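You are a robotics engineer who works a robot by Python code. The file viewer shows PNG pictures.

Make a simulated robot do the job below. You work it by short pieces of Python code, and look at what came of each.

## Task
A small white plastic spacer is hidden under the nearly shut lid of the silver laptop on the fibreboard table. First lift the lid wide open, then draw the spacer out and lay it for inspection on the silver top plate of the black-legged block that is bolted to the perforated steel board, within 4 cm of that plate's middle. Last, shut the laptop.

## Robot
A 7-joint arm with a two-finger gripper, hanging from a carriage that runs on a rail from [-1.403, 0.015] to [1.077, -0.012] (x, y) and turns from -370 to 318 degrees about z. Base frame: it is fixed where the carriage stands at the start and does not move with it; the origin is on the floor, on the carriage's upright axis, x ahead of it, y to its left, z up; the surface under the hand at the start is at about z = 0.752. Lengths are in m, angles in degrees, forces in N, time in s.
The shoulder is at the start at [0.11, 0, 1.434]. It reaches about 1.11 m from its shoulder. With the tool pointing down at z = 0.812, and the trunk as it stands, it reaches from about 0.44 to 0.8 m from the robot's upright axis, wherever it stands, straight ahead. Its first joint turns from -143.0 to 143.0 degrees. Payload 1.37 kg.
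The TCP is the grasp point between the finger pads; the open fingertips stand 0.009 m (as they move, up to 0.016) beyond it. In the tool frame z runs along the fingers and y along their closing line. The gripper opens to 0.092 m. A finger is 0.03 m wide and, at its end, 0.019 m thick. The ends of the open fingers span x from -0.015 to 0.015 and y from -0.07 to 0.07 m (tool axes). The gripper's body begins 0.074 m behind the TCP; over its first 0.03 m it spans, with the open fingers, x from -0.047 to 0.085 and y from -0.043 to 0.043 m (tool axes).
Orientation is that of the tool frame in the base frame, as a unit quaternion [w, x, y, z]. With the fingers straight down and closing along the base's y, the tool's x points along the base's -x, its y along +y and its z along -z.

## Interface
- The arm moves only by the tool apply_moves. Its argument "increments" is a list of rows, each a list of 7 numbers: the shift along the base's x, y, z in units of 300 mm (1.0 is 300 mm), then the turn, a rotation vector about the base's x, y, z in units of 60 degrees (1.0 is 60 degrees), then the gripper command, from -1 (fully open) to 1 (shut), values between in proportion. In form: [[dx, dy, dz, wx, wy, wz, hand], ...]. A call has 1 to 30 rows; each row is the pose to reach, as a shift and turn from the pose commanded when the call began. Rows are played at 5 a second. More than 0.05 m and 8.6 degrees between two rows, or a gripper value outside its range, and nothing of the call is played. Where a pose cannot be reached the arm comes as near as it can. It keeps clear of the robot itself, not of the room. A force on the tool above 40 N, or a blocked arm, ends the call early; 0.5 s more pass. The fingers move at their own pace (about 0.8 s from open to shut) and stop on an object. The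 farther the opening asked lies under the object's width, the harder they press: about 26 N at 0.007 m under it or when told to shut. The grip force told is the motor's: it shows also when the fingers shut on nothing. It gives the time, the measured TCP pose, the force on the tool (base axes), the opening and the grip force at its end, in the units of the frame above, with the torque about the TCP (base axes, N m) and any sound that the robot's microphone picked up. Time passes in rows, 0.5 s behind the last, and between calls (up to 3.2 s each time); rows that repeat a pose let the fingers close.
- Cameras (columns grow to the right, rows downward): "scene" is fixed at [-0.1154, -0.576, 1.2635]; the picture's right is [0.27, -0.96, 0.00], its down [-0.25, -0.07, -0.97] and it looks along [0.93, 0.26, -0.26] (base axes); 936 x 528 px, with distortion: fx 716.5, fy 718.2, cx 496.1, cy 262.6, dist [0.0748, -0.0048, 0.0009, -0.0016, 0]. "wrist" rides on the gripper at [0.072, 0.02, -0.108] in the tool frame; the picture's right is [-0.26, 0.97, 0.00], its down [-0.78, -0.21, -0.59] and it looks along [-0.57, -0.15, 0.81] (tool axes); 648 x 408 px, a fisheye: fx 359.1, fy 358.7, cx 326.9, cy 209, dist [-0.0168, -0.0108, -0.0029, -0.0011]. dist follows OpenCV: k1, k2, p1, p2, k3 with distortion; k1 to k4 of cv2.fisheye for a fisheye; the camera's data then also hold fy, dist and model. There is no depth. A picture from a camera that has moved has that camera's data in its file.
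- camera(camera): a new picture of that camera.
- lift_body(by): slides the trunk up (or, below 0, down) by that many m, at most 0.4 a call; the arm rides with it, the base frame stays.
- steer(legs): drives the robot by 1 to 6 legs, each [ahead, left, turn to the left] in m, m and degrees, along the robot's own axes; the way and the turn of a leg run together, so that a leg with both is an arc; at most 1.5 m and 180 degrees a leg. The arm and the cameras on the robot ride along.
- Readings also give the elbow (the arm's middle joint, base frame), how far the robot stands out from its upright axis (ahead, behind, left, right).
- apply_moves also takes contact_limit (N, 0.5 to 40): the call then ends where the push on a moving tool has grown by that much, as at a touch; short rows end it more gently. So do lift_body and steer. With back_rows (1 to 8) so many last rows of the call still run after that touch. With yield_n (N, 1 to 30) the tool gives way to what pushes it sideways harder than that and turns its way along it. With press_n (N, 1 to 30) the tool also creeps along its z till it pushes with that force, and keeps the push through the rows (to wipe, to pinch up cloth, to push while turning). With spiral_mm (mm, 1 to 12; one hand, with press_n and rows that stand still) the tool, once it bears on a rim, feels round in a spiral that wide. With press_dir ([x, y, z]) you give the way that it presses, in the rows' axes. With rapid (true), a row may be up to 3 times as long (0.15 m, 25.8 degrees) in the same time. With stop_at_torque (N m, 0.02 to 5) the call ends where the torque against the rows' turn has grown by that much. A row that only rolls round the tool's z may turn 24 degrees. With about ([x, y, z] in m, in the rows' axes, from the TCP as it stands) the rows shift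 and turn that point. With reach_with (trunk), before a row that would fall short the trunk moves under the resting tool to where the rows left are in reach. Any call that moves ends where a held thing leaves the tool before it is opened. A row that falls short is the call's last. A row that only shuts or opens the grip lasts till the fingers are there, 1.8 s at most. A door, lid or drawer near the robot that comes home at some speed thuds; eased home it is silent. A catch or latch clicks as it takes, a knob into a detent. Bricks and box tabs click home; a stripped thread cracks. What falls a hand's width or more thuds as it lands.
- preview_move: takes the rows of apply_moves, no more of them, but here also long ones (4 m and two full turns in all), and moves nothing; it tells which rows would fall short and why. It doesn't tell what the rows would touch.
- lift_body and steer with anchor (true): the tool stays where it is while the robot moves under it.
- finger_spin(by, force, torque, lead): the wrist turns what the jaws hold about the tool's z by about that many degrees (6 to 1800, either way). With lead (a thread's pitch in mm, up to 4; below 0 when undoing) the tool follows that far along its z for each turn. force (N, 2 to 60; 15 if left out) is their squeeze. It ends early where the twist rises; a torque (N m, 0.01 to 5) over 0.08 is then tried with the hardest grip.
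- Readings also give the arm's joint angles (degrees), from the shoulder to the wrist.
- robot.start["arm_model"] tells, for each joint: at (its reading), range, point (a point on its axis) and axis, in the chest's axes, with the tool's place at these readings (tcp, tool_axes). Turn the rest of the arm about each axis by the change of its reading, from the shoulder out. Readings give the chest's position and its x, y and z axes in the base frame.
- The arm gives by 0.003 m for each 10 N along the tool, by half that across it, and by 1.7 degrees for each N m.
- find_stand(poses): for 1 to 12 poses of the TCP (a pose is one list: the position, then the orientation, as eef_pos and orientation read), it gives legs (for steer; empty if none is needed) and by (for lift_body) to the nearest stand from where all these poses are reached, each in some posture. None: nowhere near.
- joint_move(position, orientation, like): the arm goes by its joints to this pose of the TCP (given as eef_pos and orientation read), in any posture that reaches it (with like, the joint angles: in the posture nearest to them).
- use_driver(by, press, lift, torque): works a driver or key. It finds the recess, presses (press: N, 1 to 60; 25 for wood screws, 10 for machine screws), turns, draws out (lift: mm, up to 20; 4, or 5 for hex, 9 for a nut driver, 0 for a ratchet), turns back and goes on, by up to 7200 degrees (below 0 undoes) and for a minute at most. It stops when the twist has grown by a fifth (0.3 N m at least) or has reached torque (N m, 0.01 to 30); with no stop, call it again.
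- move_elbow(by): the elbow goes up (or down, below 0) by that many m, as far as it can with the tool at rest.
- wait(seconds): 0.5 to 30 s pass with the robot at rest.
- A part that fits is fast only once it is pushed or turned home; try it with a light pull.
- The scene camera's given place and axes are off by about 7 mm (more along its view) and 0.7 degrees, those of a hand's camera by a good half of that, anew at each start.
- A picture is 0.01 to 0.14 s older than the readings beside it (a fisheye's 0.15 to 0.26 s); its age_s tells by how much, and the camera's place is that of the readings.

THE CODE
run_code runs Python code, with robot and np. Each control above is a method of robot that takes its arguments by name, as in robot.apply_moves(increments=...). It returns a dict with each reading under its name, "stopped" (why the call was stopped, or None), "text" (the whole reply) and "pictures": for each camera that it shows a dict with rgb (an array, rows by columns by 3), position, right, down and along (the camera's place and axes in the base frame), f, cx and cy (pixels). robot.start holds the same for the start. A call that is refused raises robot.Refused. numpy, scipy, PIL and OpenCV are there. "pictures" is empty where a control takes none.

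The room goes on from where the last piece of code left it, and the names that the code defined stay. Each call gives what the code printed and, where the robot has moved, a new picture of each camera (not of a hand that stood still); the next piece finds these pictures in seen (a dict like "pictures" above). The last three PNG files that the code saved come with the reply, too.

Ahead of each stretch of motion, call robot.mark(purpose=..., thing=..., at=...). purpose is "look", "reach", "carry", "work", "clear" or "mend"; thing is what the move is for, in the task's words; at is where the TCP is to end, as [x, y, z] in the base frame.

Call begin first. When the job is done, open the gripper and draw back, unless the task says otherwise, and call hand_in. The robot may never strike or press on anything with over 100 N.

Request:
begin()

```text
The code runs in /workdir/runs/start0.
time_s: 0.0
eef_pos: [0.776, 0.1875, 1.1108]
orientation: [0.0, 0.0, 1.0, 0.0]
wrist_force: [0.1, 0.1, -0.6]
ft_torque: [-0.01, -0.02, 0.02]
grip_width: 0.0917
gripper_force: 0.0
joint angles: [12.5, 31.5, -18.9, 6.1, 3.0, -39.3, 26.6]
elbow: [0.5763, 0.0878, 1.3294]
trunk travel left (down, up): [-0.266, 0.315]
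robot x, y, heading: [0.0019, -0.0035, -0.2]
stands out: [0.843, 0.14, 0.258, 0.117]
chest position: [0.0002, 0.0004, 1.349]
chest axes: [[1.0, 0.0, 0.0], [0.0, 1.0, 0.0], [0.0, 0.0, 1.0]]
at 0 s; pictures: scene, wrist
```

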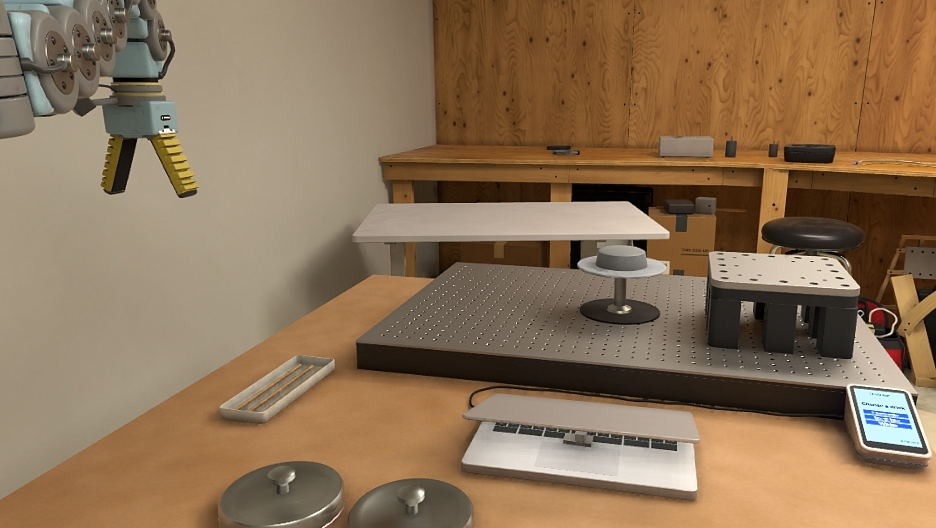

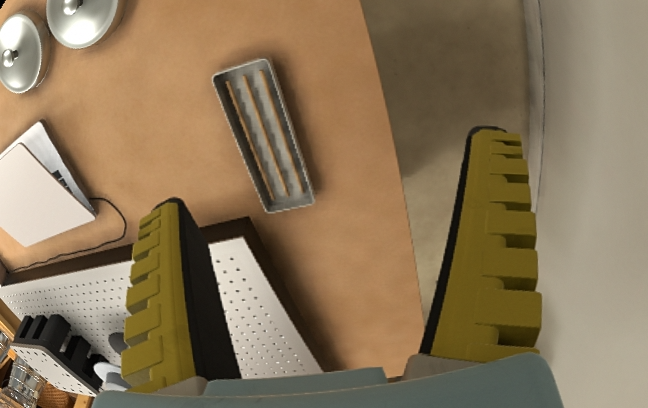

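```python
import cv2, json
from PIL import Image
st=robot.start
print(st.keys())
for k,v in st['pictures'].items():
    print(k,{a:b for a,b in v.items() if a!='rgb'})
print(st['arm_model'])
im=st['pictures']['scene']['rgb']
def crop(im,x0,y0,x1,y1,s,name):
    c=cv2.resize(im[y0:y1,x0:x1],None,fx=s,fy=s,interpolation=cv2.INTER_CUBIC)
    Image.fromarray(c).save(name)
crop(im,440,370,720,510,5,'a.png')
crop(im,680,230,900,380,6,'b.png')
crop(st['pictures']['wrist']['rgb'],0,100,160,280,6,'c.png')
```

```text
dict_keys(['stopped', 'text', 'time_s', 'eef_pos', 'orientation', 'wrist_force', 'ft_torque', 'grip_width', 'gripper_force', 'joint angles', 'elbow', 'trunk travel left (down, up)', 'robot x, y, heading', 'stands out', 'chest position', 'chest axes', 'pictures', 'arm_model'])
scene {'position': array([-0.1154, -0.576 ,  1.2635]), 'right': array([ 0.2701, -0.9628,  0.    ]), 'down': array([-0.2471, -0.0693, -0.9665]), 'along': array([ 0.9306,  0.2611, -0.2566]), 'f': 716.5, 'cx': 496.1, 'cy': 262.6, 'fy': 718.2, 'dist': array([ 0.0748, -0.0048,  0.0009, -0.0016,  0.    ]), 'model': 'radial', 'age_s': 0.121}
wrist {'position': array([0.7045, 0.2052, 1.2192]), 'right': array([ 2.617e-01,  9.652e-01, -5.000e-04]), 'down': array([ 0.78  , -0.2112,  0.5892]), 'along': array([ 0.5686, -0.1546, -0.808 ]), 'f': 359.1, 'cx': 326.9, 'cy': 209.0, 'fy': 358.7, 'dist': array([-0.0168, -0.0108, -0.0029, -0.0011]), 'model': 'fisheye', 'age_s': 0.171}
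{'at': [12.54, 31.45, -18.91, 6.15, 3.0, -39.34, 26.61], 'range': [[-141.0, 141.0], [-24.0, 37.0], [-36.0, 36.0], [-17.0, 37.0], [-164.0, 164.0], [-39.0, 39.0], [-172.0, 172.0]], 'point': [[0.11, 0.0, 0.085], [0.204, -0.0209, -0.0892], [0.3379, -0.028, -0.0791], [0.5758, 0.087, -0.0198], [0.6296, 0.1139, 0.0122], [0.7761, 0.1873, -0.0254], [0.776, 0.1873, -0.0854]], 'axis': [[0.0, 0.0, -1.0], [-0.6513, -2.9284, 0.0], [0.1482, -0.033, -1.9942], [1.7017, -3.6152, 0.1863], [0.7893, 0.3957, 0.4695], [1.344, -2.6821, 0.0012], [-0.0002, -0.0005, -1.0]], 'slides': [False, False, False, False, False, False, False], 'tcp': [0.776, 0.1872, -0.2384], 'tool_axes': [[-1.0, 0.0, 0.0002], [0.0, 1.0, -0.0005], [-0.0002, -0.0005, -1.0]]}
at 0 s; pictures: a.png, b.png, c.png
```

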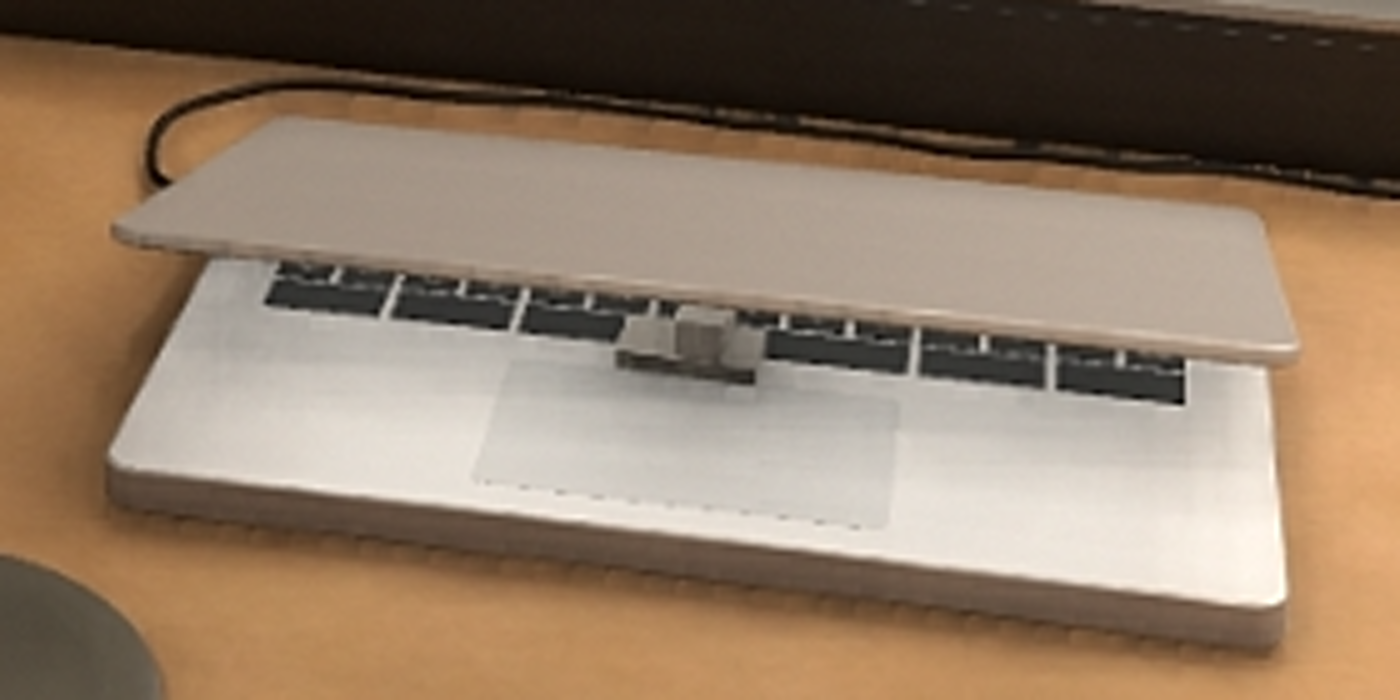

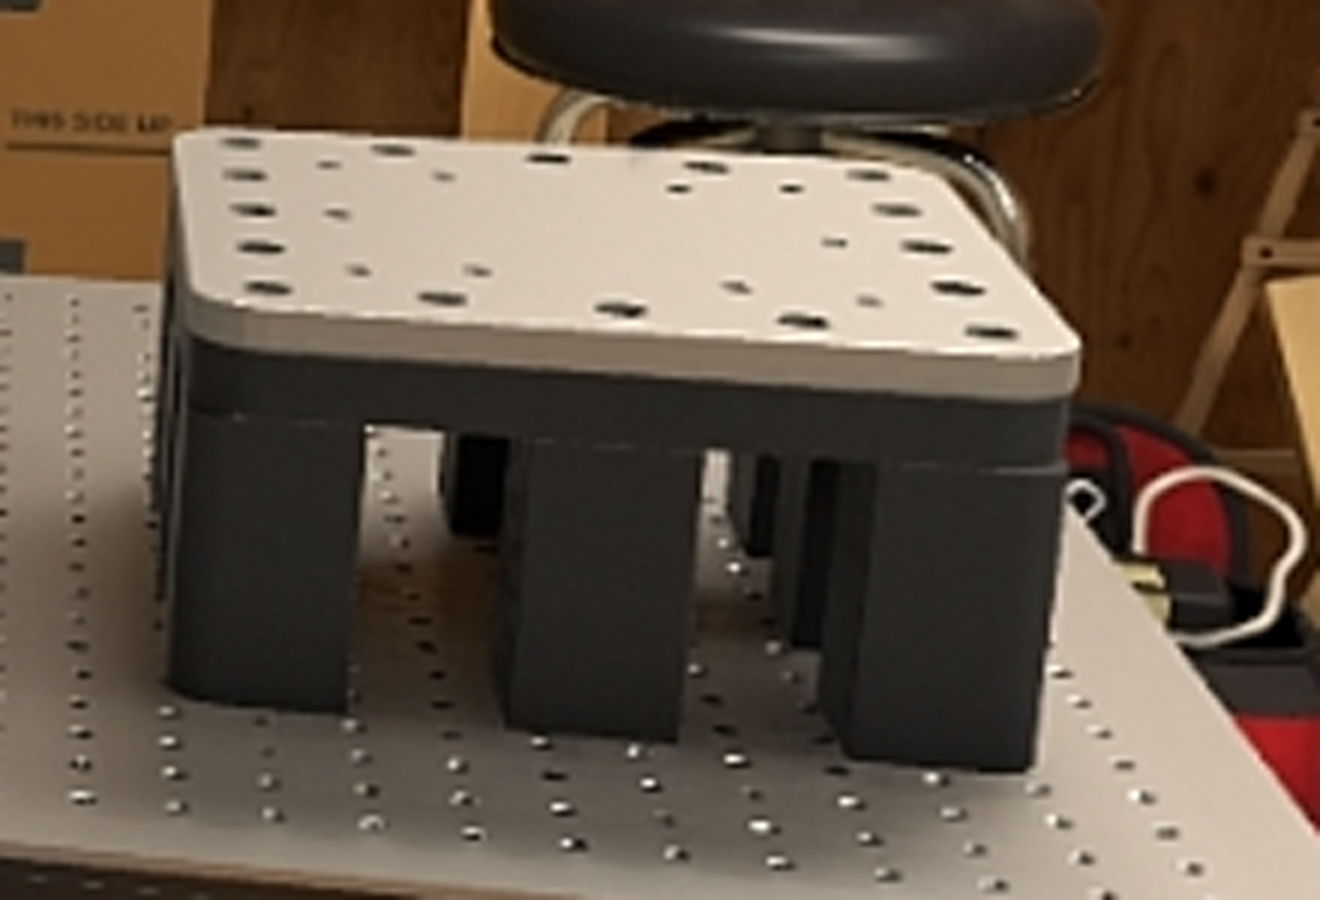

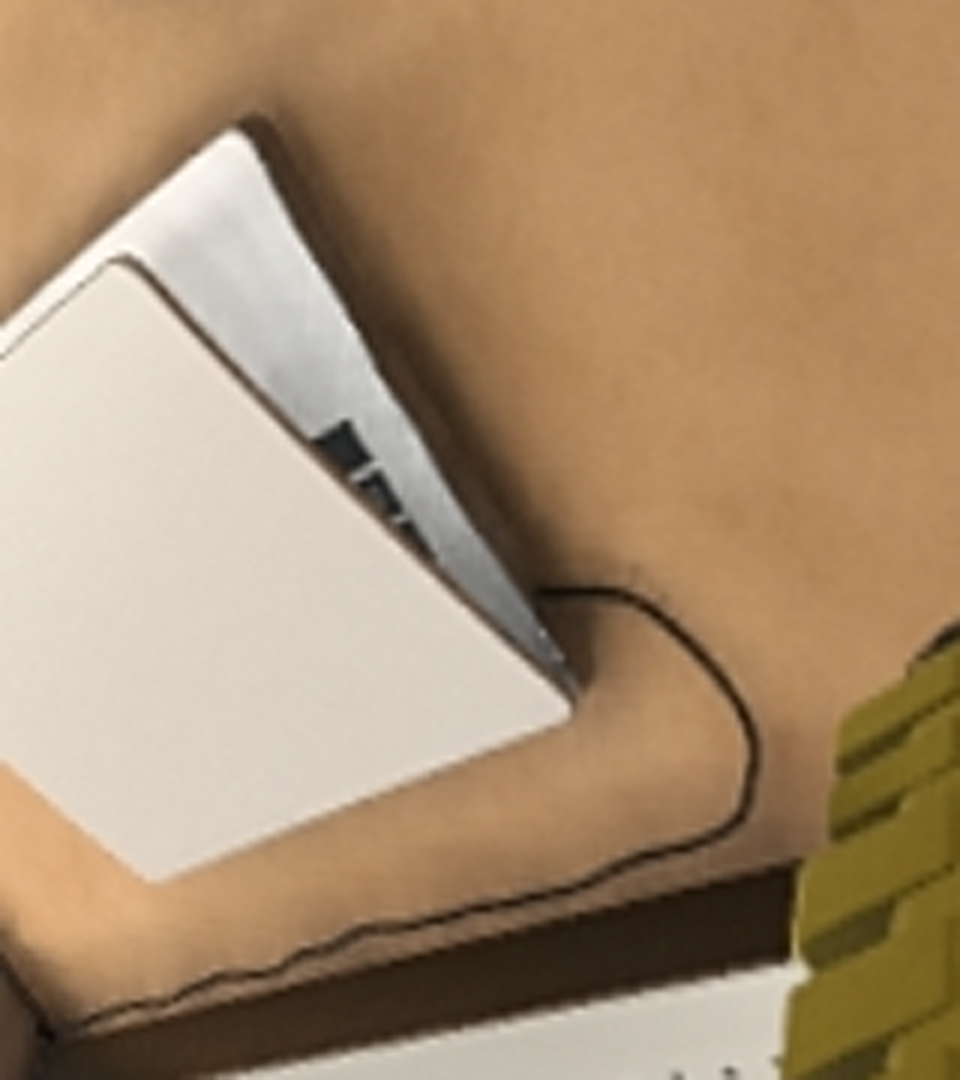

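```python
from scipy.spatial.transform import Rotation as Rot
from scipy.optimize import least_squares
np.set_printoptions(precision=4,suppress=True,linewidth=150)
def Kof(p): return np.array([[p['f'],0,p['cx']],[0,p['fy'],p['cy']],[0,0,1.]])
def ray(p,u,v):
    pt=np.array([[[u,v]]],float)
    if p['model']=='fisheye':
        x=(u-p['cx'])/p['f']; y=(v-p['cy'])/p['fy']; rd=np.hypot(x,y); k=p['dist']; th=rd
        for i in range(30):
            th=rd/(1+k[0]*th**2+k[1]*th**4+k[2]*th**6+k[3]*th**8)
        d=np.array([x/rd*np.sin(th),y/rd*np.sin(th),np.cos(th)])
    else:
        q=cv2.undistortPoints(pt,Kof(p),np.array(p['dist']))[0,0]; d=np.array([q[0],q[1],1.])
    d=d[0]*p['right']+d[1]*p['down']+d[2]*p['along']
    return np.array(p['position']),d/np.linalg.norm(d)
def proj(p,X):
    X=np.atleast_2d(X)-p['position']; c=np.stack([X@p['right'],X@p['down'],X@p['along']],1)
    if p['model']=='fisheye':
        r=np.hypot(c[:,0],c[:,1]); th=np.arctan2(r,c[:,2]); k=p['dist']
        td=th*(1+k[0]*th**2+k[1]*th**4+k[2]*th**6+k[3]*th**8)
        return np.stack([p['cx']+p['f']*td*c[:,0]/r,p['cy']+p['fy']*td*c[:,1]/r],1)
    return cv2.projectPoints(c,np.zeros(3),np.zeros(3),Kof(p),np.array(p['dist']))[0][:,0]
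def onz(p,u,v,z):
    o,d=ray(p,u,v); return o+d*(z-o[2])/d[2]
def tri(*obs):
    A=np.zeros((3,3));b=np.zeros(3);R=[]
    for p,u,v in obs:
        o,d=ray(p,u,v);M=np.eye(3)-np.outer(d,d);A+=M;b+=M@o;R.append((M,o))
    X=np.linalg.solve(A,b)
    return X,[round(float(np.linalg.norm(M@(X-o))),4) for M,o in R]
S0=st['pictures']['scene'];W0=st['pictures']['wrist']
def cs(x,y,x0=440,y0=370,s=5): return (x0+(x+.5)/s-.5,y0+(y+.5)/s-.5)
def cw(x,y): return cs(x,y,0,100,6)
print('base FL top',tri((S0,*cs(103,462)),(W0,*cw(238,122))))
print('lid FL top',tri((S0,*cs(105,230)),(W0,*cw(120,255))))
print('lid BL top',tri((S0,*cs(280,116)),(W0,*cw(578,714))))
print('lid BR top',tri((S0,*cs(1258,208)),(W0,*cw(155,887))))
for z in (0.752,0.765,0.77):
    print(z,'FL',onz(S0,*cs(103,462),z),'FR',onz(S0,*cs(1288,610),z),'FLb',onz(S0,*cs(105,502),z),'FRb',onz(S0,*cs(1285,650),z))
print('board corner',tri((S0,356,341),(W0,243,236)), onz(S0,357,368,0.752), onz(W0,249,217,.752))
print('knob1',tri((S0,281,472),(W0,72,5)),'knob2',tri((S0,411,493),(W0,9,57)))
crop(S0['rgb'],550,415,610,460,20,'a.png')
crop(W0['rgb'],0,280,160,408,6,'c.png')
crop(S0['rgb'],0,0,240,220,4,'b.png')
```

```text
base FL top (array([ 0.7069, -0.301 ,  0.7644]), [0.0077, 0.0077])
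lid FL top (array([ 0.7162, -0.2996,  0.8284]), [0.0091, 0.0091])
lid BL top (array([ 0.9203, -0.2907,  0.7696]), [0.0105, 0.0105])
lid BR top (array([ 0.9346, -0.5935,  0.7706]), [0.008, 0.008])
0.752 FL [ 0.7148 -0.2926  0.752 ] FR [ 0.7309 -0.6014  0.752 ] FLb [ 0.6959 -0.2995  0.752 ] FRb [ 0.7127 -0.6008  0.752 ]
0.765 FL [ 0.6937 -0.2999  0.765 ] FR [ 0.7094 -0.6007  0.765 ] FLb [ 0.6753 -0.3066  0.765 ] FRb [ 0.6917 -0.6001  0.765 ]
0.77 FL [ 0.6855 -0.3026  0.77  ] FR [ 0.7011 -0.6005  0.77  ] FLb [ 0.6673 -0.3093  0.77  ] FRb [ 0.6836 -0.5999  0.77  ]
board corner (array([ 1.004 , -0.0057,  0.7989]), [0.0121, 0.0121]) [ 0.9682 -0.0141  0.752 ] [ 1.0153 -0.0137  0.752 ]
knob1 (array([ 0.5808, -0.114 ,  0.7917]), [0.0068, 0.0068]) knob2 (array([ 0.5778, -0.283 ,  0.7922]), [0.0054, 0.0054])
at 0 s; pictures: a.png, c.png, b.png
```

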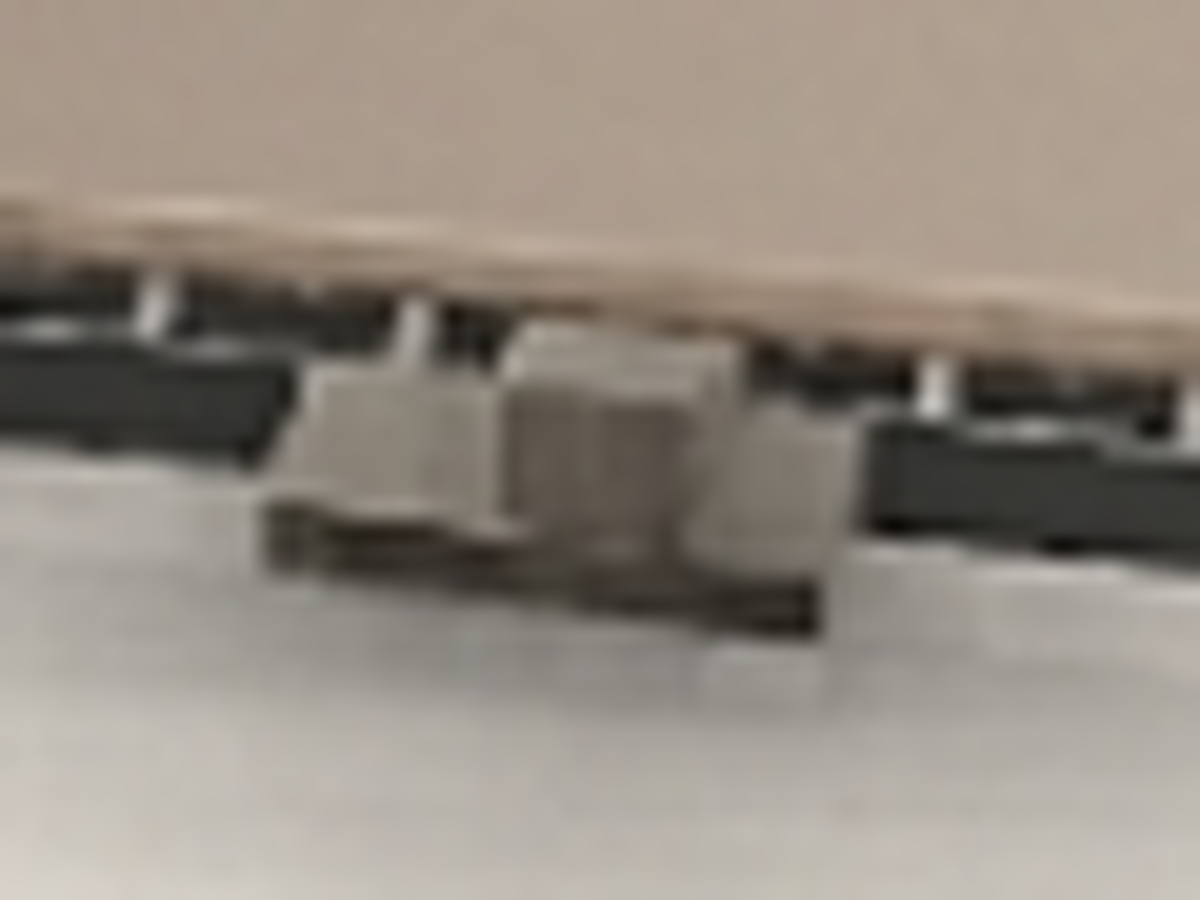

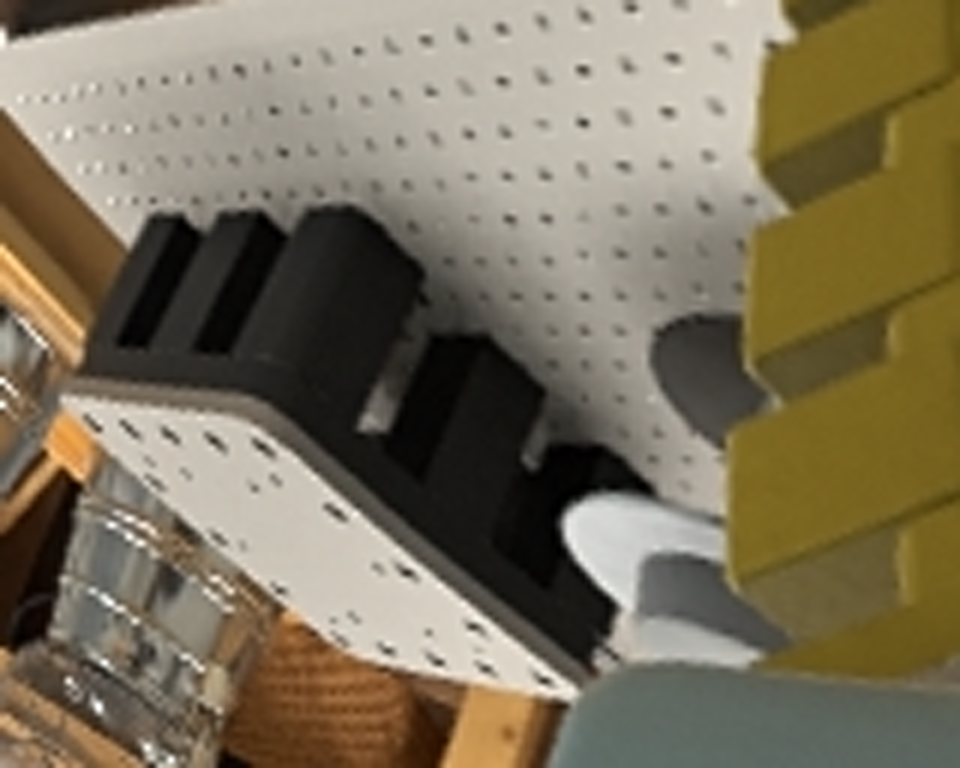

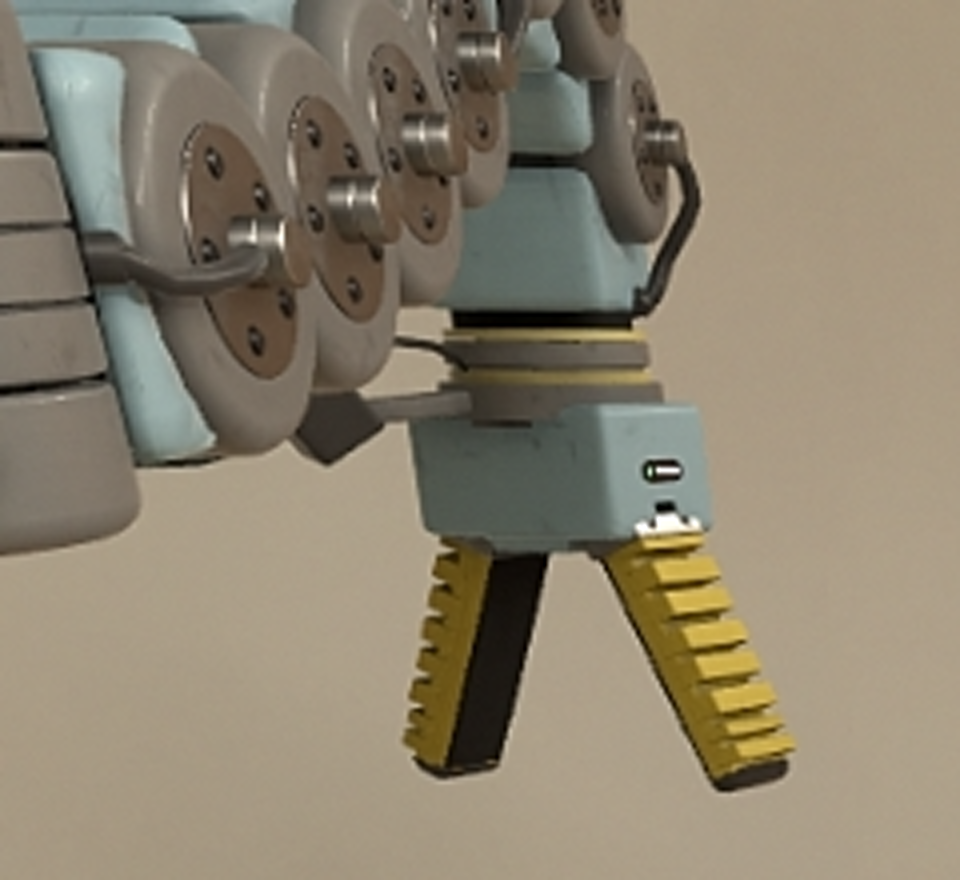

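```python
cb=lambda x,y: cs(x,y,680,230,6)
cwb=lambda x,y: cs(x,y,0,280,6)
H=[tri((S0,*cb(268,288)),(W0,*cwb(265,445))),tri((S0,*cb(992,331)),(W0,*cwb(93,424))),tri((S0,*cb(240,143)),(W0,*cwb(545,683))),tri((S0,*cb(868,175)),(W0,*cwb(340,640)))]
for h in H: print(h)
print('mid',np.mean([h[0] for h in H],0))
def quat(R):
    q=Rot.from_matrix(R).as_quat(); return [float(q[3]),float(q[0]),float(q[1]),float(q[2])]
def Rq(q): return Rot.from_quat([q[1],q[2],q[3],q[0]]).as_matrix()
def Rtool(pitch,yaw=3.,roll=0.):
    # tool z points along laptop's depth direction, pitched down; tool x (camera) to the left (+y)
    p=np.radians(pitch)
    z=np.array([np.cos(p),0,-np.sin(p)]); x=np.array([0,1.,0]); y=np.cross(z,x)
    return Rot.from_euler('z',yaw,degrees=True).as_matrix()@np.stack([x,y,z],1)@Rot.from_euler('z',roll,degrees=True).as_matrix()
P=[[0.66,-0.45,0.85]+quat(Rtool(25)),[0.73,-0.45,0.82]+quat(Rtool(25)),[0.82,-0.45,0.94]+quat(Rtool(60)),[1.01,-0.44,0.95]+quat(Rtool(100)),[1.01,-0.44,1.0]+quat(Rtool(100)),[0.79,-0.44,0.78]+quat(Rtool(90)),[0.73,-0.45,0.78]+quat(Rtool(90))]
B=[[1.2,-0.76,0.95]+quat(Rtool(90)),[1.2,-0.76,1.02]+quat(Rtool(90))]
for poses in (P,B,P+B):
    try: print(robot.find_stand(poses=poses)['text'])
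    except Exception as e: print('E',e)
print(proj(S0,np.array([[0.776,0.1875+0.049,1.1108-0.009],[0.776,0.1875-0.049,1.1108-0.009]])))
```

```text
(array([ 1.1453, -0.6337,  0.9273]), [0.0085, 0.0085])
(array([ 1.1472, -0.8203,  0.9287]), [0.0077, 0.0077])
(array([ 1.3309, -0.6297,  0.9278]), [0.0112, 0.0112])
(array([ 1.3298, -0.8153,  0.9284]), [0.0093, 0.0093])
mid [ 1.2383 -0.7248  0.9281]
legs: [[0.4499, -0.0049, 0.0]]
by: 0.0
legs: [[0.9667, -0.0105, 0.0], [0.0, 0.0, -30.0]]
by: -0.2
legs: [[0.8877, -0.0096, 0.0], [0.0, 0.0, -60.0]]
by: 0.0
[[130.1913 181.3623]
 [188.3308 184.475 ]]
at 0 s; pictures: scene, wrist
```

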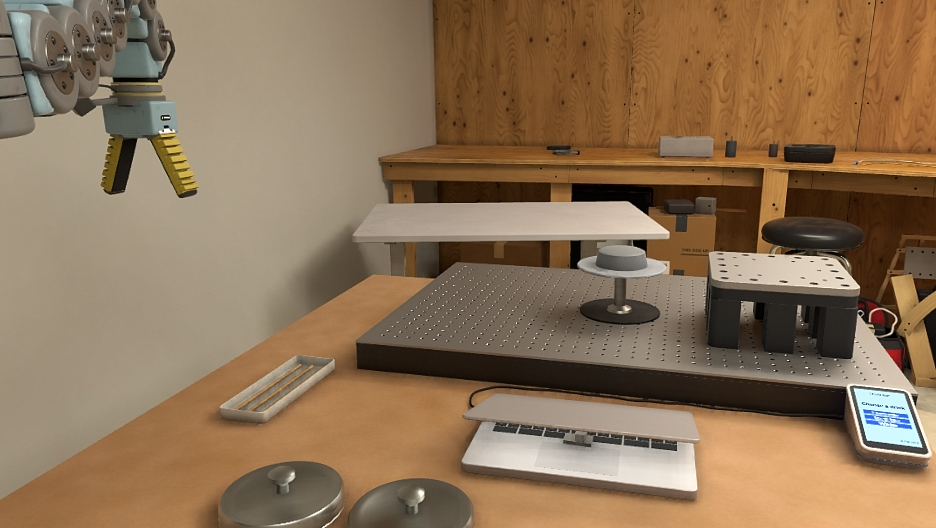

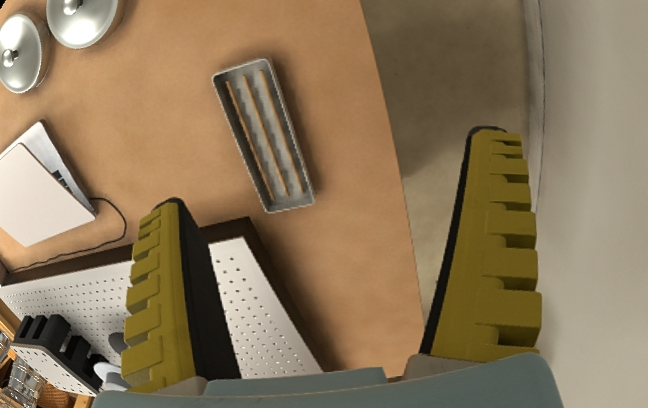

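```python
L=0.0682
rng_=np.array(st['arm_model']['range'])
def Rx(a):c,s=np.cos(a),np.sin(a);return np.array([[1,0,0],[0,c,-s],[0,s,c]])
def Ry(a):c,s=np.cos(a),np.sin(a);return np.array([[c,0,s],[0,1,0],[-s,0,c]])
def Rz(a):c,s=np.cos(a),np.sin(a);return np.array([[c,-s,0],[s,c,0],[0,0,1]])
def fk(q,stand=(0,0,0,1.349),pts=False):
    q=np.radians(q); R=Rz(np.radians(stand[2])); p=np.array([stand[0],stand[1],stand[3]])+R@[0.11,0,0]; out=[p.copy()]
    R=R@Rz(-q[0])
    for M,n in ((Ry(-q[1]),3),(Rx(-q[2]),2),(Ry(-q[3]),4)):
        for i in range(n):
            R=R@M; p=p-L*R[:,2]; out.append(p)
    R=R@Rz(-q[4]); p=p-0.061*R[:,2]; out.append(p)
    for l in (L,L,0.213):
        R=R@Ry(-q[5]); p=p-l*R[:,2]; out.append(p)
    R=R@Rz(-q[6])@np.diag([-1,1,-1.])
    return (p,R,np.array(out)) if pts else (p,R)
q0=np.array(st['arm_model']['at'])
print(fk(q0,pts=True))
mid=rng_.mean(1);half=(rng_[:,1]-rng_[:,0])/2
def ik(p,R,q,stand,wq=0.004,wm=0.003):
    q=np.clip(q,rng_[:,0]+1e-3,rng_[:,1]-1e-3)
    def f(x):
        pp,RR=fk(x,stand)
        return np.r_[(pp-p)*3,Rot.from_matrix(RR@R.T).as_rotvec(),wq*(x-q)/half,wm*((x-mid)/half)**3]
    s=least_squares(f,q,bounds=(rng_[:,0],rng_[:,1]),x_scale=half,max_nfev=60)
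    return s.x,np.linalg.norm(s.fun[:6])
def interp(keys,step=0.04,ang=10):
    out=[keys[0]]
    for (p0,R0),(p1,R1) in zip(keys,keys[1:]):
        rv=Rot.from_matrix(R1@R0.T).as_rotvec(); n=int(np.ceil(max(np.linalg.norm(np.array(p1)-p0)/step,np.degrees(np.linalg.norm(rv))/ang,1)))
        for i in range(1,n+1): out.append((np.array(p0)+(np.array(p1)-p0)*i/n,Rot.from_rotvec(rv*i/n).as_matrix()@R0))
    return out
keys=[([0.64,-0.45,0.87],Rtool(25)),([0.73,-0.45,0.82],Rtool(25)),([0.82,-0.45,0.94],Rtool(60)),([1.0,-0.44,0.95],Rtool(100)),([1.0,-0.44,1.0],Rtool(100)),([0.79,-0.44,1.0],Rtool(90,roll=-45)),([0.79,-0.44,.785],Rtool(90,roll=-90)),([0.79,-0.44,1.03],Rtool(90,roll=-90)),([1.23,-0.72,1.03],Rtool(90,roll=-90)),([1.23,-0.72,.945],Rtool(90,roll=-90))]
print(Rtool(90,roll=-90),Rtool(90))
import time
for stand in [(0.89,-0.01,-60,1.349),(0.89,-0.01,-110,1.349),(0.5,-0.005,-75,1.349),(0.7,-0.005,-100,1.349)]:
    t=time.time();q=q0.copy(); print(stand)
    prev=fk(q,stand)
    for k in keys:
        em=0
        for p,R in interp([prev,k],0.08,20)[1:]:
            q,e=ik(p,R,q,stand); em=max(em,e)
        prev=k; print(k[0],q.round(0),round(em,3))
    print(time.time()-t)
```

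```text
(array([0.7763, 0.1873, 1.1106]), array([[-1.    ,  0.    , -0.0001],
       [ 0.    ,  1.    , -0.0004],
       [ 0.0001, -0.0004, -1.    ]]), array([[ 0.11  ,  0.    ,  1.349 ],
       [ 0.1447, -0.0077,  1.2908],
       [ 0.204 , -0.0209,  1.2598],
       [ 0.2704, -0.0357,  1.2649],
       [ 0.338 , -0.0281,  1.2698],
       [ 0.3995,  0.0011,  1.2739],
       [ 0.4601,  0.0302,  1.2853],
       [ 0.5191,  0.0589,  1.3037],
       [ 0.5759,  0.0869,  1.3291],
       [ 0.6297,  0.1139,  1.3612],
       [ 0.6779,  0.1381,  1.3898],
       [ 0.7377,  0.168 ,  1.3764],
       [ 0.7763,  0.1873,  1.3236],
       [ 0.7763,  0.1873,  1.1106]]))
[[-0.9986 -0.0523  0.    ]
 [-0.0523  0.9986  0.    ]
 [-0.      0.     -1.    ]] [[-0.0523  0.9986  0.    ]
 [ 0.9986  0.0523  0.    ]
 [ 0.      0.     -1.    ]]
(0.89, -0.01, -60, 1.349)
[0.64, -0.45, 0.87] [ 93.  27.  -2.  -5.  29. -39. -62.] 0.414
[0.73, -0.45, 0.82] [ 91.  28.  -4. -11.  31. -33. -67.] 0.0
[0.82, -0.45, 0.94] [111.  37. -36. -14.  56. -26. -49.] 0.356
[1.0, -0.44, 0.95] [ 54.  37. -36. -14.  20. -24.  29.] 0.619
[1.0, -0.44, 1.0] [ 62.  37. -36.  -7.  18. -32.  30.] 0.659
[0.79, -0.44, 1.0] [106.  37. -36.  -6.  27. -32. -59.] 0.701
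[0.79, -0.44, 0.785] [  97.   34.  -36.  -17.   26.  -13. -111.] 0.538
[0.79, -0.44, 1.03] [ 109.   37.  -36.   -2.   27.  -36. -101.] 0.62
[1.23, -0.72, 1.03] [ 45.  33. -26.   0.   7. -32. -54.] 0.58
[1.23, -0.72, 0.945] [ 42.  29. -25.   1.  -1. -30. -55.] 0.0
1.1761982440948486
(0.89, -0.01, -110, 1.349)
[0.64, -0.45, 0.87] [ 73.  28. -25.  -9.  37. -34. -54.] 0.104
[0.73, -0.45, 0.82] [ 74.  27. -29. -12.  40. -29. -57.] 0.0
[0.82, -0.45, 0.94] [ 47.  37. -36. -17.  66. -24. -53.] 0.454
[1.0, -0.44, 0.95] [ -7.  37. -36. -12.  20. -26.  42.] 0.622
[1.0, -0.44, 1.0] [ -1.  37. -36.  -7.  19. -33.  44.] 0.59
[0.79, -0.44, 1.0] [ 41.  37. -36.  -7.  28. -31. -46.] 0.716
[0.79, -0.44, 0.785] [ 34.  33. -36. -17.  22. -13. -95.] 0.604
[0.79, -0.44, 1.03] [ 44.  37. -36.  -3.  28. -36. -87.] 0.706
[1.23, -0.72, 1.03] [-31.  32. -15.   1.   3. -33. -53.] 0.626
[1.23, -0.72, 0.945] [-35.  30. -11.   0.  -1. -30. -55.] 0.0
0.9917676448822021
(0.5, -0.005, -75, 1.349)
[0.64, -0.45, 0.87] [ 88.  29. -36. -17.  74. -24. -66.] 0.391
[0.73, -0.45, 0.82] [ 83.  25. -36. -17.  75. -19. -67.] 0.173
[0.82, -0.45, 0.94] [ 35.  37. -36. -16.  81. -18. -20.] 0.484
[1.0, -0.44, 0.95] [  7.  37. -36.  -6.  18. -28.  70.] 0.409
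[1.0, -0.44, 1.0] [  9.  37. -36.  -3.  17. -32.  71.] 0.049
[0.79, -0.44, 1.0] [ 28.  37. -36.  -5.  26. -32.   5.] 0.493
[0.79, -0.44, 0.785] [ 17.  35. -36. -17.  29. -12. -50.] 0.435
[0.79, -0.44, 1.03] [ 31.  37. -36.  -2.  26. -35. -37.] 0.5
[1.23, -0.72, 1.03] [-34.  32.  -0.   0.  -0. -27. -44.] 0.473
[1.23, -0.72, 0.945] [-34.  30.   0.   0.   0. -25. -44.] 0.49
0.8889904022216797
(0.7, -0.005, -100, 1.349)
[0.64, -0.45, 0.87] [ 75.  32. -36. -17.  68. -27. -68.] 0.263
[0.73, -0.45, 0.82] [ 73.  28. -36. -17.  65. -23. -67.] 0.07
[0.82, -0.45, 0.94] [ 32.  37. -36. -17.  75. -22. -37.] 0.531
[1.0, -0.44, 0.95] [-10.  37. -36.  -8.  19. -28.  60.] 0.565
[1.0, -0.44, 1.0] [ -7.  37. -36.  -4.  19. -33.  62.] 0.336
[0.79, -0.44, 1.0] [ 22.  37. -36.  -7.  27. -32. -17.] 0.666
[0.79, -0.44, 0.785] [ 14.  33. -36. -17.  23. -13. -67.] 0.583
[0.79, -0.44, 1.03] [ 25.  37. -36.  -3.  28. -36. -58.] 0.678
[1.23, -0.72, 1.03] [-52.  32.   0.   0.  -0. -30. -51.] 0.535
[1.23, -0.72, 0.945] [-52.  30.  -0.   0.  -0. -28. -51.] 0.223
0.8732113838195801
at 0 s; pictures: none, as the robot has not moved
```

```python
def evalpath(keys,stand,q=None,verbose=False):
    q=q0.copy() if q is None else q.copy()
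    d=np.array(keys[0][0][:2])-stand[:2]-0.11*np.array([np.cos(np.radians(stand[2])),np.sin(np.radians(stand[2]))])
    q=np.array([-(np.degrees(np.arctan2(d[1],d[0]))-stand[2]),25,0,0,0,-20,0.])
    for i in range(3): q,e=ik(np.array(keys[0][0]),keys[0][1],q,stand,wq=0.001)
    em=e;mm=0;zmin=9
    if verbose: print(keys[0][0],q.round(0),round(e,3))
    for a,k in zip(keys,keys[1:]):
        for p,R in interp([a,k],0.1,25)[1:]:
            q,e=ik(p,R,q,stand); em=max(em,e); mm=max(mm,np.abs((q-mid)/half).max())
            zmin=min(zmin,fk(q,stand,True)[2][:-1,2].min())
        if verbose: print(k[0],q.round(0),round(e,3))
    return round(em,3),round(mm,2),round(zmin,2)
lidkeys=keys[:8]
for x in (0.1,0.2,0.3,0.4,0.5,0.7,0.9,1.07):
    print(x,[ (z,evalpath(lidkeys,(x,-0.01*x,0,z))) for z in (1.25,1.349,1.45,1.55,1.65)])
```

```text
0.1 [(1.25, (np.float64(0.505), np.float64(0.93), np.float64(0.89))), (1.349, (np.float64(0.515), np.float64(0.86), np.float64(0.91))), (1.45, (np.float64(0.559), np.float64(0.76), np.float64(0.91))), (1.55, (np.float64(0.631), np.float64(0.67), np.float64(0.96))), (1.65, (np.float64(0.731), np.float64(0.61), np.float64(1.02)))]
0.2 [(1.25, (np.float64(0.298), np.float64(1.0), np.float64(0.9))), (1.349, (np.float64(0.306), np.float64(1.0), np.float64(0.91))), (1.45, (np.float64(0.351), np.float64(1.0), np.float64(0.91))), (1.55, (np.float64(0.425), np.float64(0.93), np.float64(0.93))), (1.65, (np.float64(0.53), np.float64(0.7), np.float64(1.0)))]
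0.3 [(1.25, (np.float64(0.395), np.float64(1.0), np.float64(0.89))), (1.349, (np.float64(0.17), np.float64(1.0), np.float64(0.91))), (1.45, (np.float64(0.153), np.float64(1.0), np.float64(0.91))), (1.55, (np.float64(0.231), np.float64(0.99), np.float64(0.92))), (1.65, (np.float64(0.341), np.float64(0.89), np.float64(0.98)))]
0.4 [(1.25, (np.float64(0.364), np.float64(1.0), np.float64(0.88))), (1.349, (np.float64(0.27), np.float64(1.0), np.float64(0.91))), (1.45, (np.float64(0.225), np.float64(1.0), np.float64(0.91))), (1.55, (np.float64(0.095), np.float64(1.0), np.float64(0.92))), (1.65, (np.float64(0.22), np.float64(0.97), np.float64(0.98)))]
0.5 [(1.25, (np.float64(0.396), np.float64(1.0), np.float64(0.89))), (1.349, (np.float64(0.381), np.float64(1.0), np.float64(0.91))), (1.45, (np.float64(0.329), np.float64(1.0), np.float64(0.91))), (1.55, (np.float64(0.039), np.float64(0.99), np.float64(0.92))), (1.65, (np.float64(0.233), np.float64(0.95), np.float64(0.98)))]
0.7 [(1.25, (np.float64(0.47), np.float64(1.0), np.float64(0.91))), (1.349, (np.float64(0.469), np.float64(1.0), np.float64(0.91))), (1.45, (np.float64(0.175), np.float64(1.0), np.float64(0.91))), (1.55, (np.float64(0.181), np.float64(1.0), np.float64(0.96))), (1.65, (np.float64(0.345), np.float64(0.93), np.float64(1.0)))]
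0.9 [(1.25, (np.float64(0.555), np.float64(1.0), np.float64(0.92))), (1.349, (np.float64(0.472), np.float64(1.0), np.float64(0.94))), (1.45, (np.float64(0.338), np.float64(1.0), np.float64(0.97))), (1.55, (np.float64(0.46), np.float64(1.0), np.float64(1.0))), (1.65, (np.float64(0.6), np.float64(1.0), np.float64(1.01)))]
1.07 [(1.25, (np.float64(0.536), np.float64(1.0), np.float64(0.96))), (1.349, (np.float64(0.574), np.float64(1.0), np.float64(0.99))), (1.45, (np.float64(0.65), np.float64(1.0), np.float64(1.0))), (1.55, (np.float64(0.753), np.float64(1.0), np.float64(1.0))), (1.65, (np.float64(0.875), np.float64(1.0), np.float64(1.04)))]
at 0 s; pictures: none, as the robot has not moved
```

```python
def ring(dz,pitch=90):
    ok=[]
    q=np.array([0,25,0,0,0,-20,0.])
    for r in np.arange(0.96,0.1,-0.03):
        q,e=ik(np.array([0.11+r,0,1.349-dz]),Rtool(pitch,0,-90),q+[0,0,-1,0,0,0,0],(0,0,0,1.349),wq=0.001,wm=0.001)
        if e<0.004: ok.append((round(float(r),2),round(float(np.abs((q-mid)/half).max()),2)))
    return ok
for dz in (0.25,0.3,0.35,0.4,0.45,0.5,0.55,0.6,0.65,0.7,0.75,0.8):
    print(dz,ring(dz))
```

```text
0.25 [(0.72, 0.91), (0.69, 0.93), (0.66, 0.95), (0.63, 0.97)]
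0.3 [(0.72, 0.86), (0.69, 0.88), (0.66, 0.9), (0.63, 1.0)]
0.35 [(0.72, 0.82), (0.69, 0.83), (0.66, 0.85), (0.63, 1.0)]
0.4 [(0.72, 0.78), (0.69, 0.77), (0.66, 0.82), (0.63, 1.0)]
0.45 [(0.69, 0.8), (0.66, 0.77), (0.63, 0.94)]
0.5 [(0.69, 0.73), (0.66, 0.72), (0.63, 0.85), (0.6, 1.0)]
0.55 [(0.66, 0.72), (0.63, 0.71), (0.6, 0.87), (0.57, 1.0), (0.54, 1.0)]
0.6 [(0.66, 0.61), (0.63, 0.63), (0.6, 0.74), (0.57, 0.87), (0.54, 0.97), (0.51, 1.0)]
0.65 [(0.63, 0.59), (0.6, 0.6), (0.57, 0.71), (0.54, 0.84), (0.51, 0.94), (0.48, 1.0)]
0.7 [(0.6, 0.54), (0.57, 0.62), (0.54, 0.68), (0.51, 0.79), (0.48, 0.88), (0.45, 0.96)]
0.75 [(0.57, 0.47), (0.54, 0.63), (0.51, 0.68), (0.48, 0.74), (0.45, 0.82), (0.42, 0.89), (0.39, 0.96)]
0.8 [(0.51, 0.61), (0.48, 0.73), (0.45, 0.76), (0.42, 0.79), (0.39, 0.85), (0.36, 0.92), (0.33, 0.98)]
at 0 s; pictures: none, as the robot has not moved
```

```python
YAW=3.;HG=np.array([0.925,-0.443,0.768]);RL=0.213
def lidpt(th,r,n=0.,s=0.):
    t=np.radians(th)
    return HG+Rz(np.radians(YAW))@np.array([-r*np.cos(t)+n*np.sin(t),s,r*np.sin(t)+n*np.cos(t)])
def shoulder(sd): return np.array([sd[0]+0.11*np.cos(np.radians(sd[2])),sd[1]+0.11*np.sin(np.radians(sd[2])),sd[3]])
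def k1(dx,s=-0.03):
    return [(lidpt(16,0.27,0.01,s),Rtool(25)),(lidpt(16,0.205,0,s),Rtool(25)),(lidpt(50,0.205,0,s),Rtool(50)),(lidpt(80,0.205,0,s),Rtool(72)),(lidpt(112,0.205,0,s),Rtool(95)),(lidpt(112,0.25,0,s),Rtool(95)),([0.92,-0.46,0.97],Rtool(92)),([0.80,-0.44,0.85],Rtool(90)),([0.79,-0.44,.785],Rtool(90)),([0.79,-0.44,.83],Rtool(90)),([1.238-dx,-0.72,1.0],Rtool(90))]
def k2(s=-0.05):
    return [([1.238,-0.725,1.0],Rtool(90)),([1.238,-0.725,.945],Rtool(90)),([1.238,-0.725,1.0],Rtool(90)),(lidpt(112,0.19,0.06,s),Rtool(140)),(lidpt(90,0.19,0.02,s),Rtool(140)),(lidpt(60,0.19,0.02,s),Rtool(125)),(lidpt(30,0.19,0.02,s),Rtool(110)),(lidpt(0,0.19,0.02,s),Rtool(105))]
for h in (-45,-60):
  for z in (1.5,1.55,1.6,1.64):
    print(h,z,'A',[(x,[float(v) for v in evalpath(k1(0.98-x),(x,-0.01*x,h,z))[:2]]) for x in (0.25,0.3,0.35,0.4,0.45)])
    print(h,z,'B',[(x,[float(v) for v in evalpath(k2(),(x,-0.01*x,h,z))[:2]]) for x in (0.92,0.97,1.02,1.07)])
```

```text
-45 1.5 A [(0.25, [0.254, 1.0]), (0.3, [0.151, 1.0]), (0.35, [0.066, 1.0]), (0.4, [0.112, 1.0]), (0.45, [0.16, 1.0])]
-45 1.5 B [(0.92, [0.204, 1.0]), (0.97, [0.203, 1.0]), (1.02, [0.191, 1.0]), (1.07, [0.168, 1.0])]
-45 1.55 A [(0.25, [0.29, 0.85]), (0.3, [0.19, 0.95]), (0.35, [0.093, 1.0]), (0.4, [0.038, 1.0]), (0.45, [0.084, 1.0])]
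-45 1.55 B [(0.92, [0.122, 1.0]), (0.97, [0.121, 1.0]), (1.02, [0.109, 1.0]), (1.07, [0.085, 1.0])]
-45 1.6 A [(0.25, [0.34, 0.73]), (0.3, [0.241, 0.76]), (0.35, [0.145, 0.74]), (0.4, [0.053, 0.76]), (0.45, [0.049, 0.84])]
-45 1.6 B [(0.92, [0.095, 1.0]), (0.97, [0.058, 1.0]), (1.02, [0.03, 0.93]), (1.07, [0.053, 1.0])]
-45 1.64 A [(0.25, [0.385, 0.58]), (0.3, [0.287, 0.64]), (0.35, [0.193, 0.67]), (0.4, [0.132, 0.74]), (0.45, [0.131, 0.85])]
-45 1.64 B [(0.92, [0.145, 0.95]), (0.97, [0.11, 0.96]), (1.02, [0.081, 0.94]), (1.07, [0.133, 0.86])]
-60 1.5 A [(0.25, [0.282, 1.0]), (0.3, [0.177, 1.0]), (0.35, [0.077, 1.0]), (0.4, [0.119, 1.0]), (0.45, [0.172, 1.0])]
-60 1.5 B [(0.92, [0.233, 1.0]), (0.97, [0.238, 1.0]), (1.02, [0.231, 1.0]), (1.07, [0.213, 1.0])]
-60 1.55 A [(0.25, [0.318, 0.87]), (0.3, [0.215, 0.98]), (0.35, [0.116, 1.0]), (0.4, [0.044, 1.0]), (0.45, [0.096, 1.0])]
-60 1.55 B [(0.92, [0.116, 1.0]), (0.97, [0.154, 1.0]), (1.02, [0.147, 1.0]), (1.07, [0.129, 1.0])]
-60 1.6 A [(0.25, [0.367, 0.59]), (0.3, [0.266, 0.78]), (0.35, [0.168, 0.73]), (0.4, [0.073, 0.76]), (0.45, [0.025, 0.84])]
-60 1.6 B [(0.92, [0.077, 1.0]), (0.97, [0.037, 0.93]), (1.02, [0.053, 1.0]), (1.07, [0.035, 1.0])]
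-60 1.64 A [(0.25, [0.412, 0.63]), (0.3, [0.312, 0.66]), (0.35, [0.215, 0.69]), (0.4, [0.122, 0.71]), (0.45, [0.108, 0.75])]
-60 1.64 B [(0.92, [0.128, 0.99]), (0.97, [0.089, 1.0]), (1.02, [0.056, 0.86]), (1.07, [0.081, 0.88])]
at 0 s; pictures: none, as the robot has not moved
```

```python
robot.mark(purpose="reach",thing="lid of the silver laptop",at=[1.03,-0.53,1.11])
r=robot.steer(legs=[[0.43,-0.0047,0],[0,0,-55]])
print(r['text'])
if not r['stopped']:
    r=robot.lift_body(by=0.235,anchor=True)
    print(r['text'])
```

```text
time_s: 4.9
eef_pos: [1.0292, -0.5298, 1.1101]
orientation: [0.0, 0.459, 0.888, 0.001]
wrist_force: [-0.4, -0.3, -0.2]
ft_torque: [-0.01, -0.01, -0.01]
grip_width: 0.0917
gripper_force: 0.2
joint angles: [12.5, 31.4, -18.9, 6.2, 3.1, -39.4, 26.6]
elbow: [0.8322, -0.4249, 1.3289]
trunk travel left (down, up): [-0.266, 0.315]
robot x, y, heading: [0.4305, -0.0039, -54.6]
stands out: [0.843, 0.14, 0.258, 0.117]
chest position: [0.4289, -0.0051, 1.3499]
chest axes: [[0.5779, -0.8161, 0.0], [0.8161, 0.5779, -0.0002], [0.0002, 0.0001, 1.0]]
time_s: 9.0
eef_pos: [1.0307, -0.528, 1.11]
orientation: [0.0, 0.459, 0.889, -0.001]
wrist_force: [0.3, 0.3, 0.3]
ft_torque: [-0.01, 0.02, 0.02]
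grip_width: 0.0917
gripper_force: 0.0
joint angles: [7.7, 26.9, -15.7, 0.9, -4.9, -28.6, 23.8]
elbow: [0.8426, -0.4158, 1.4266]
trunk travel left (down, up): [-0.501, 0.08]
robot x, y, heading: [0.4305, -0.0039, -54.5]
stands out: [0.842, 0.14, 0.258, 0.117]
chest position: [0.4289, -0.0046, 1.5848]
chest axes: [[0.5788, -0.8154, -0.0001], [0.8154, 0.5788, 0.0], [0.0, -0.0001, 1.0]]
at 9 s; pictures: scene, wrist
```

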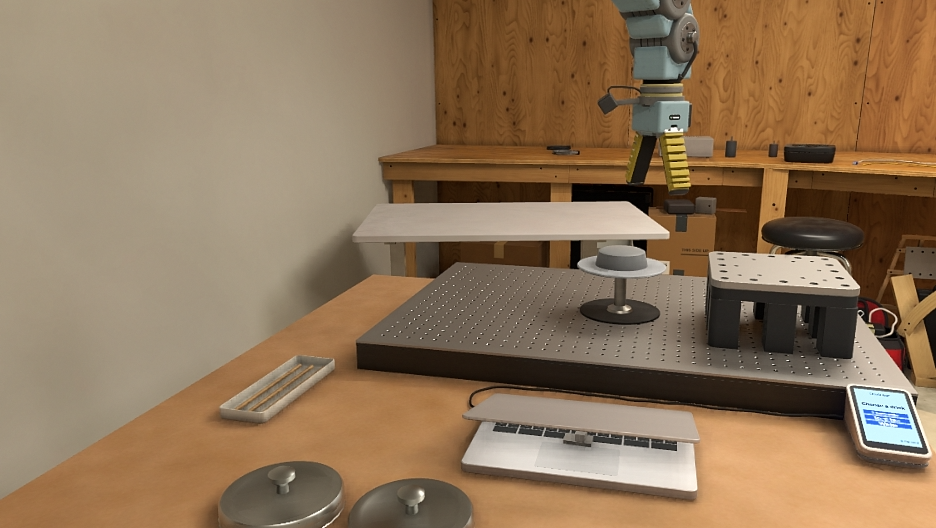

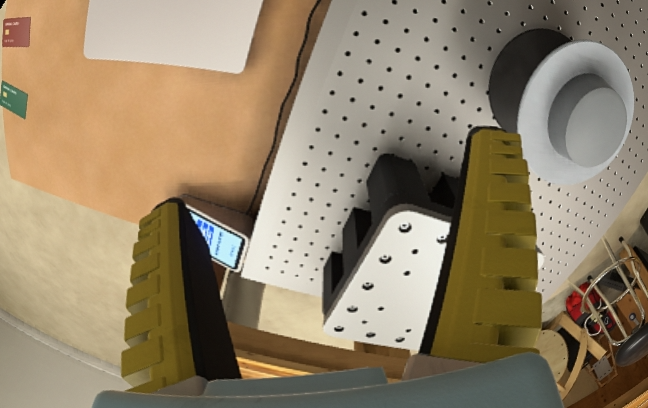

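```python
S1=seen['scene'];W1=seen['wrist'];r1=r
crop(W1['rgb'],60,0,280,100,6,'a.png')
crop(W1['rgb'],310,190,470,360,6,'b.png')
crop(S1['rgb'],580,70,720,210,7,'c.png')
print({a:b for a,b in W1.items() if a!='rgb'})
```

```text
{'position': array([ 1.005 , -0.4602,  1.2192]), 'right': array([ 0.9389,  0.3443, -0.0003]), 'down': array([ 0.2785, -0.759 ,  0.5885]), 'along': array([ 0.2024, -0.5527, -0.8085]), 'f': 359.1, 'cx': 326.9, 'cy': 209.0, 'fy': 358.7, 'dist': array([-0.0168, -0.0108, -0.0029, -0.0011]), 'model': 'fisheye', 'age_s': 0.159}
at 9 s; pictures: a.png, b.png, c.png
```

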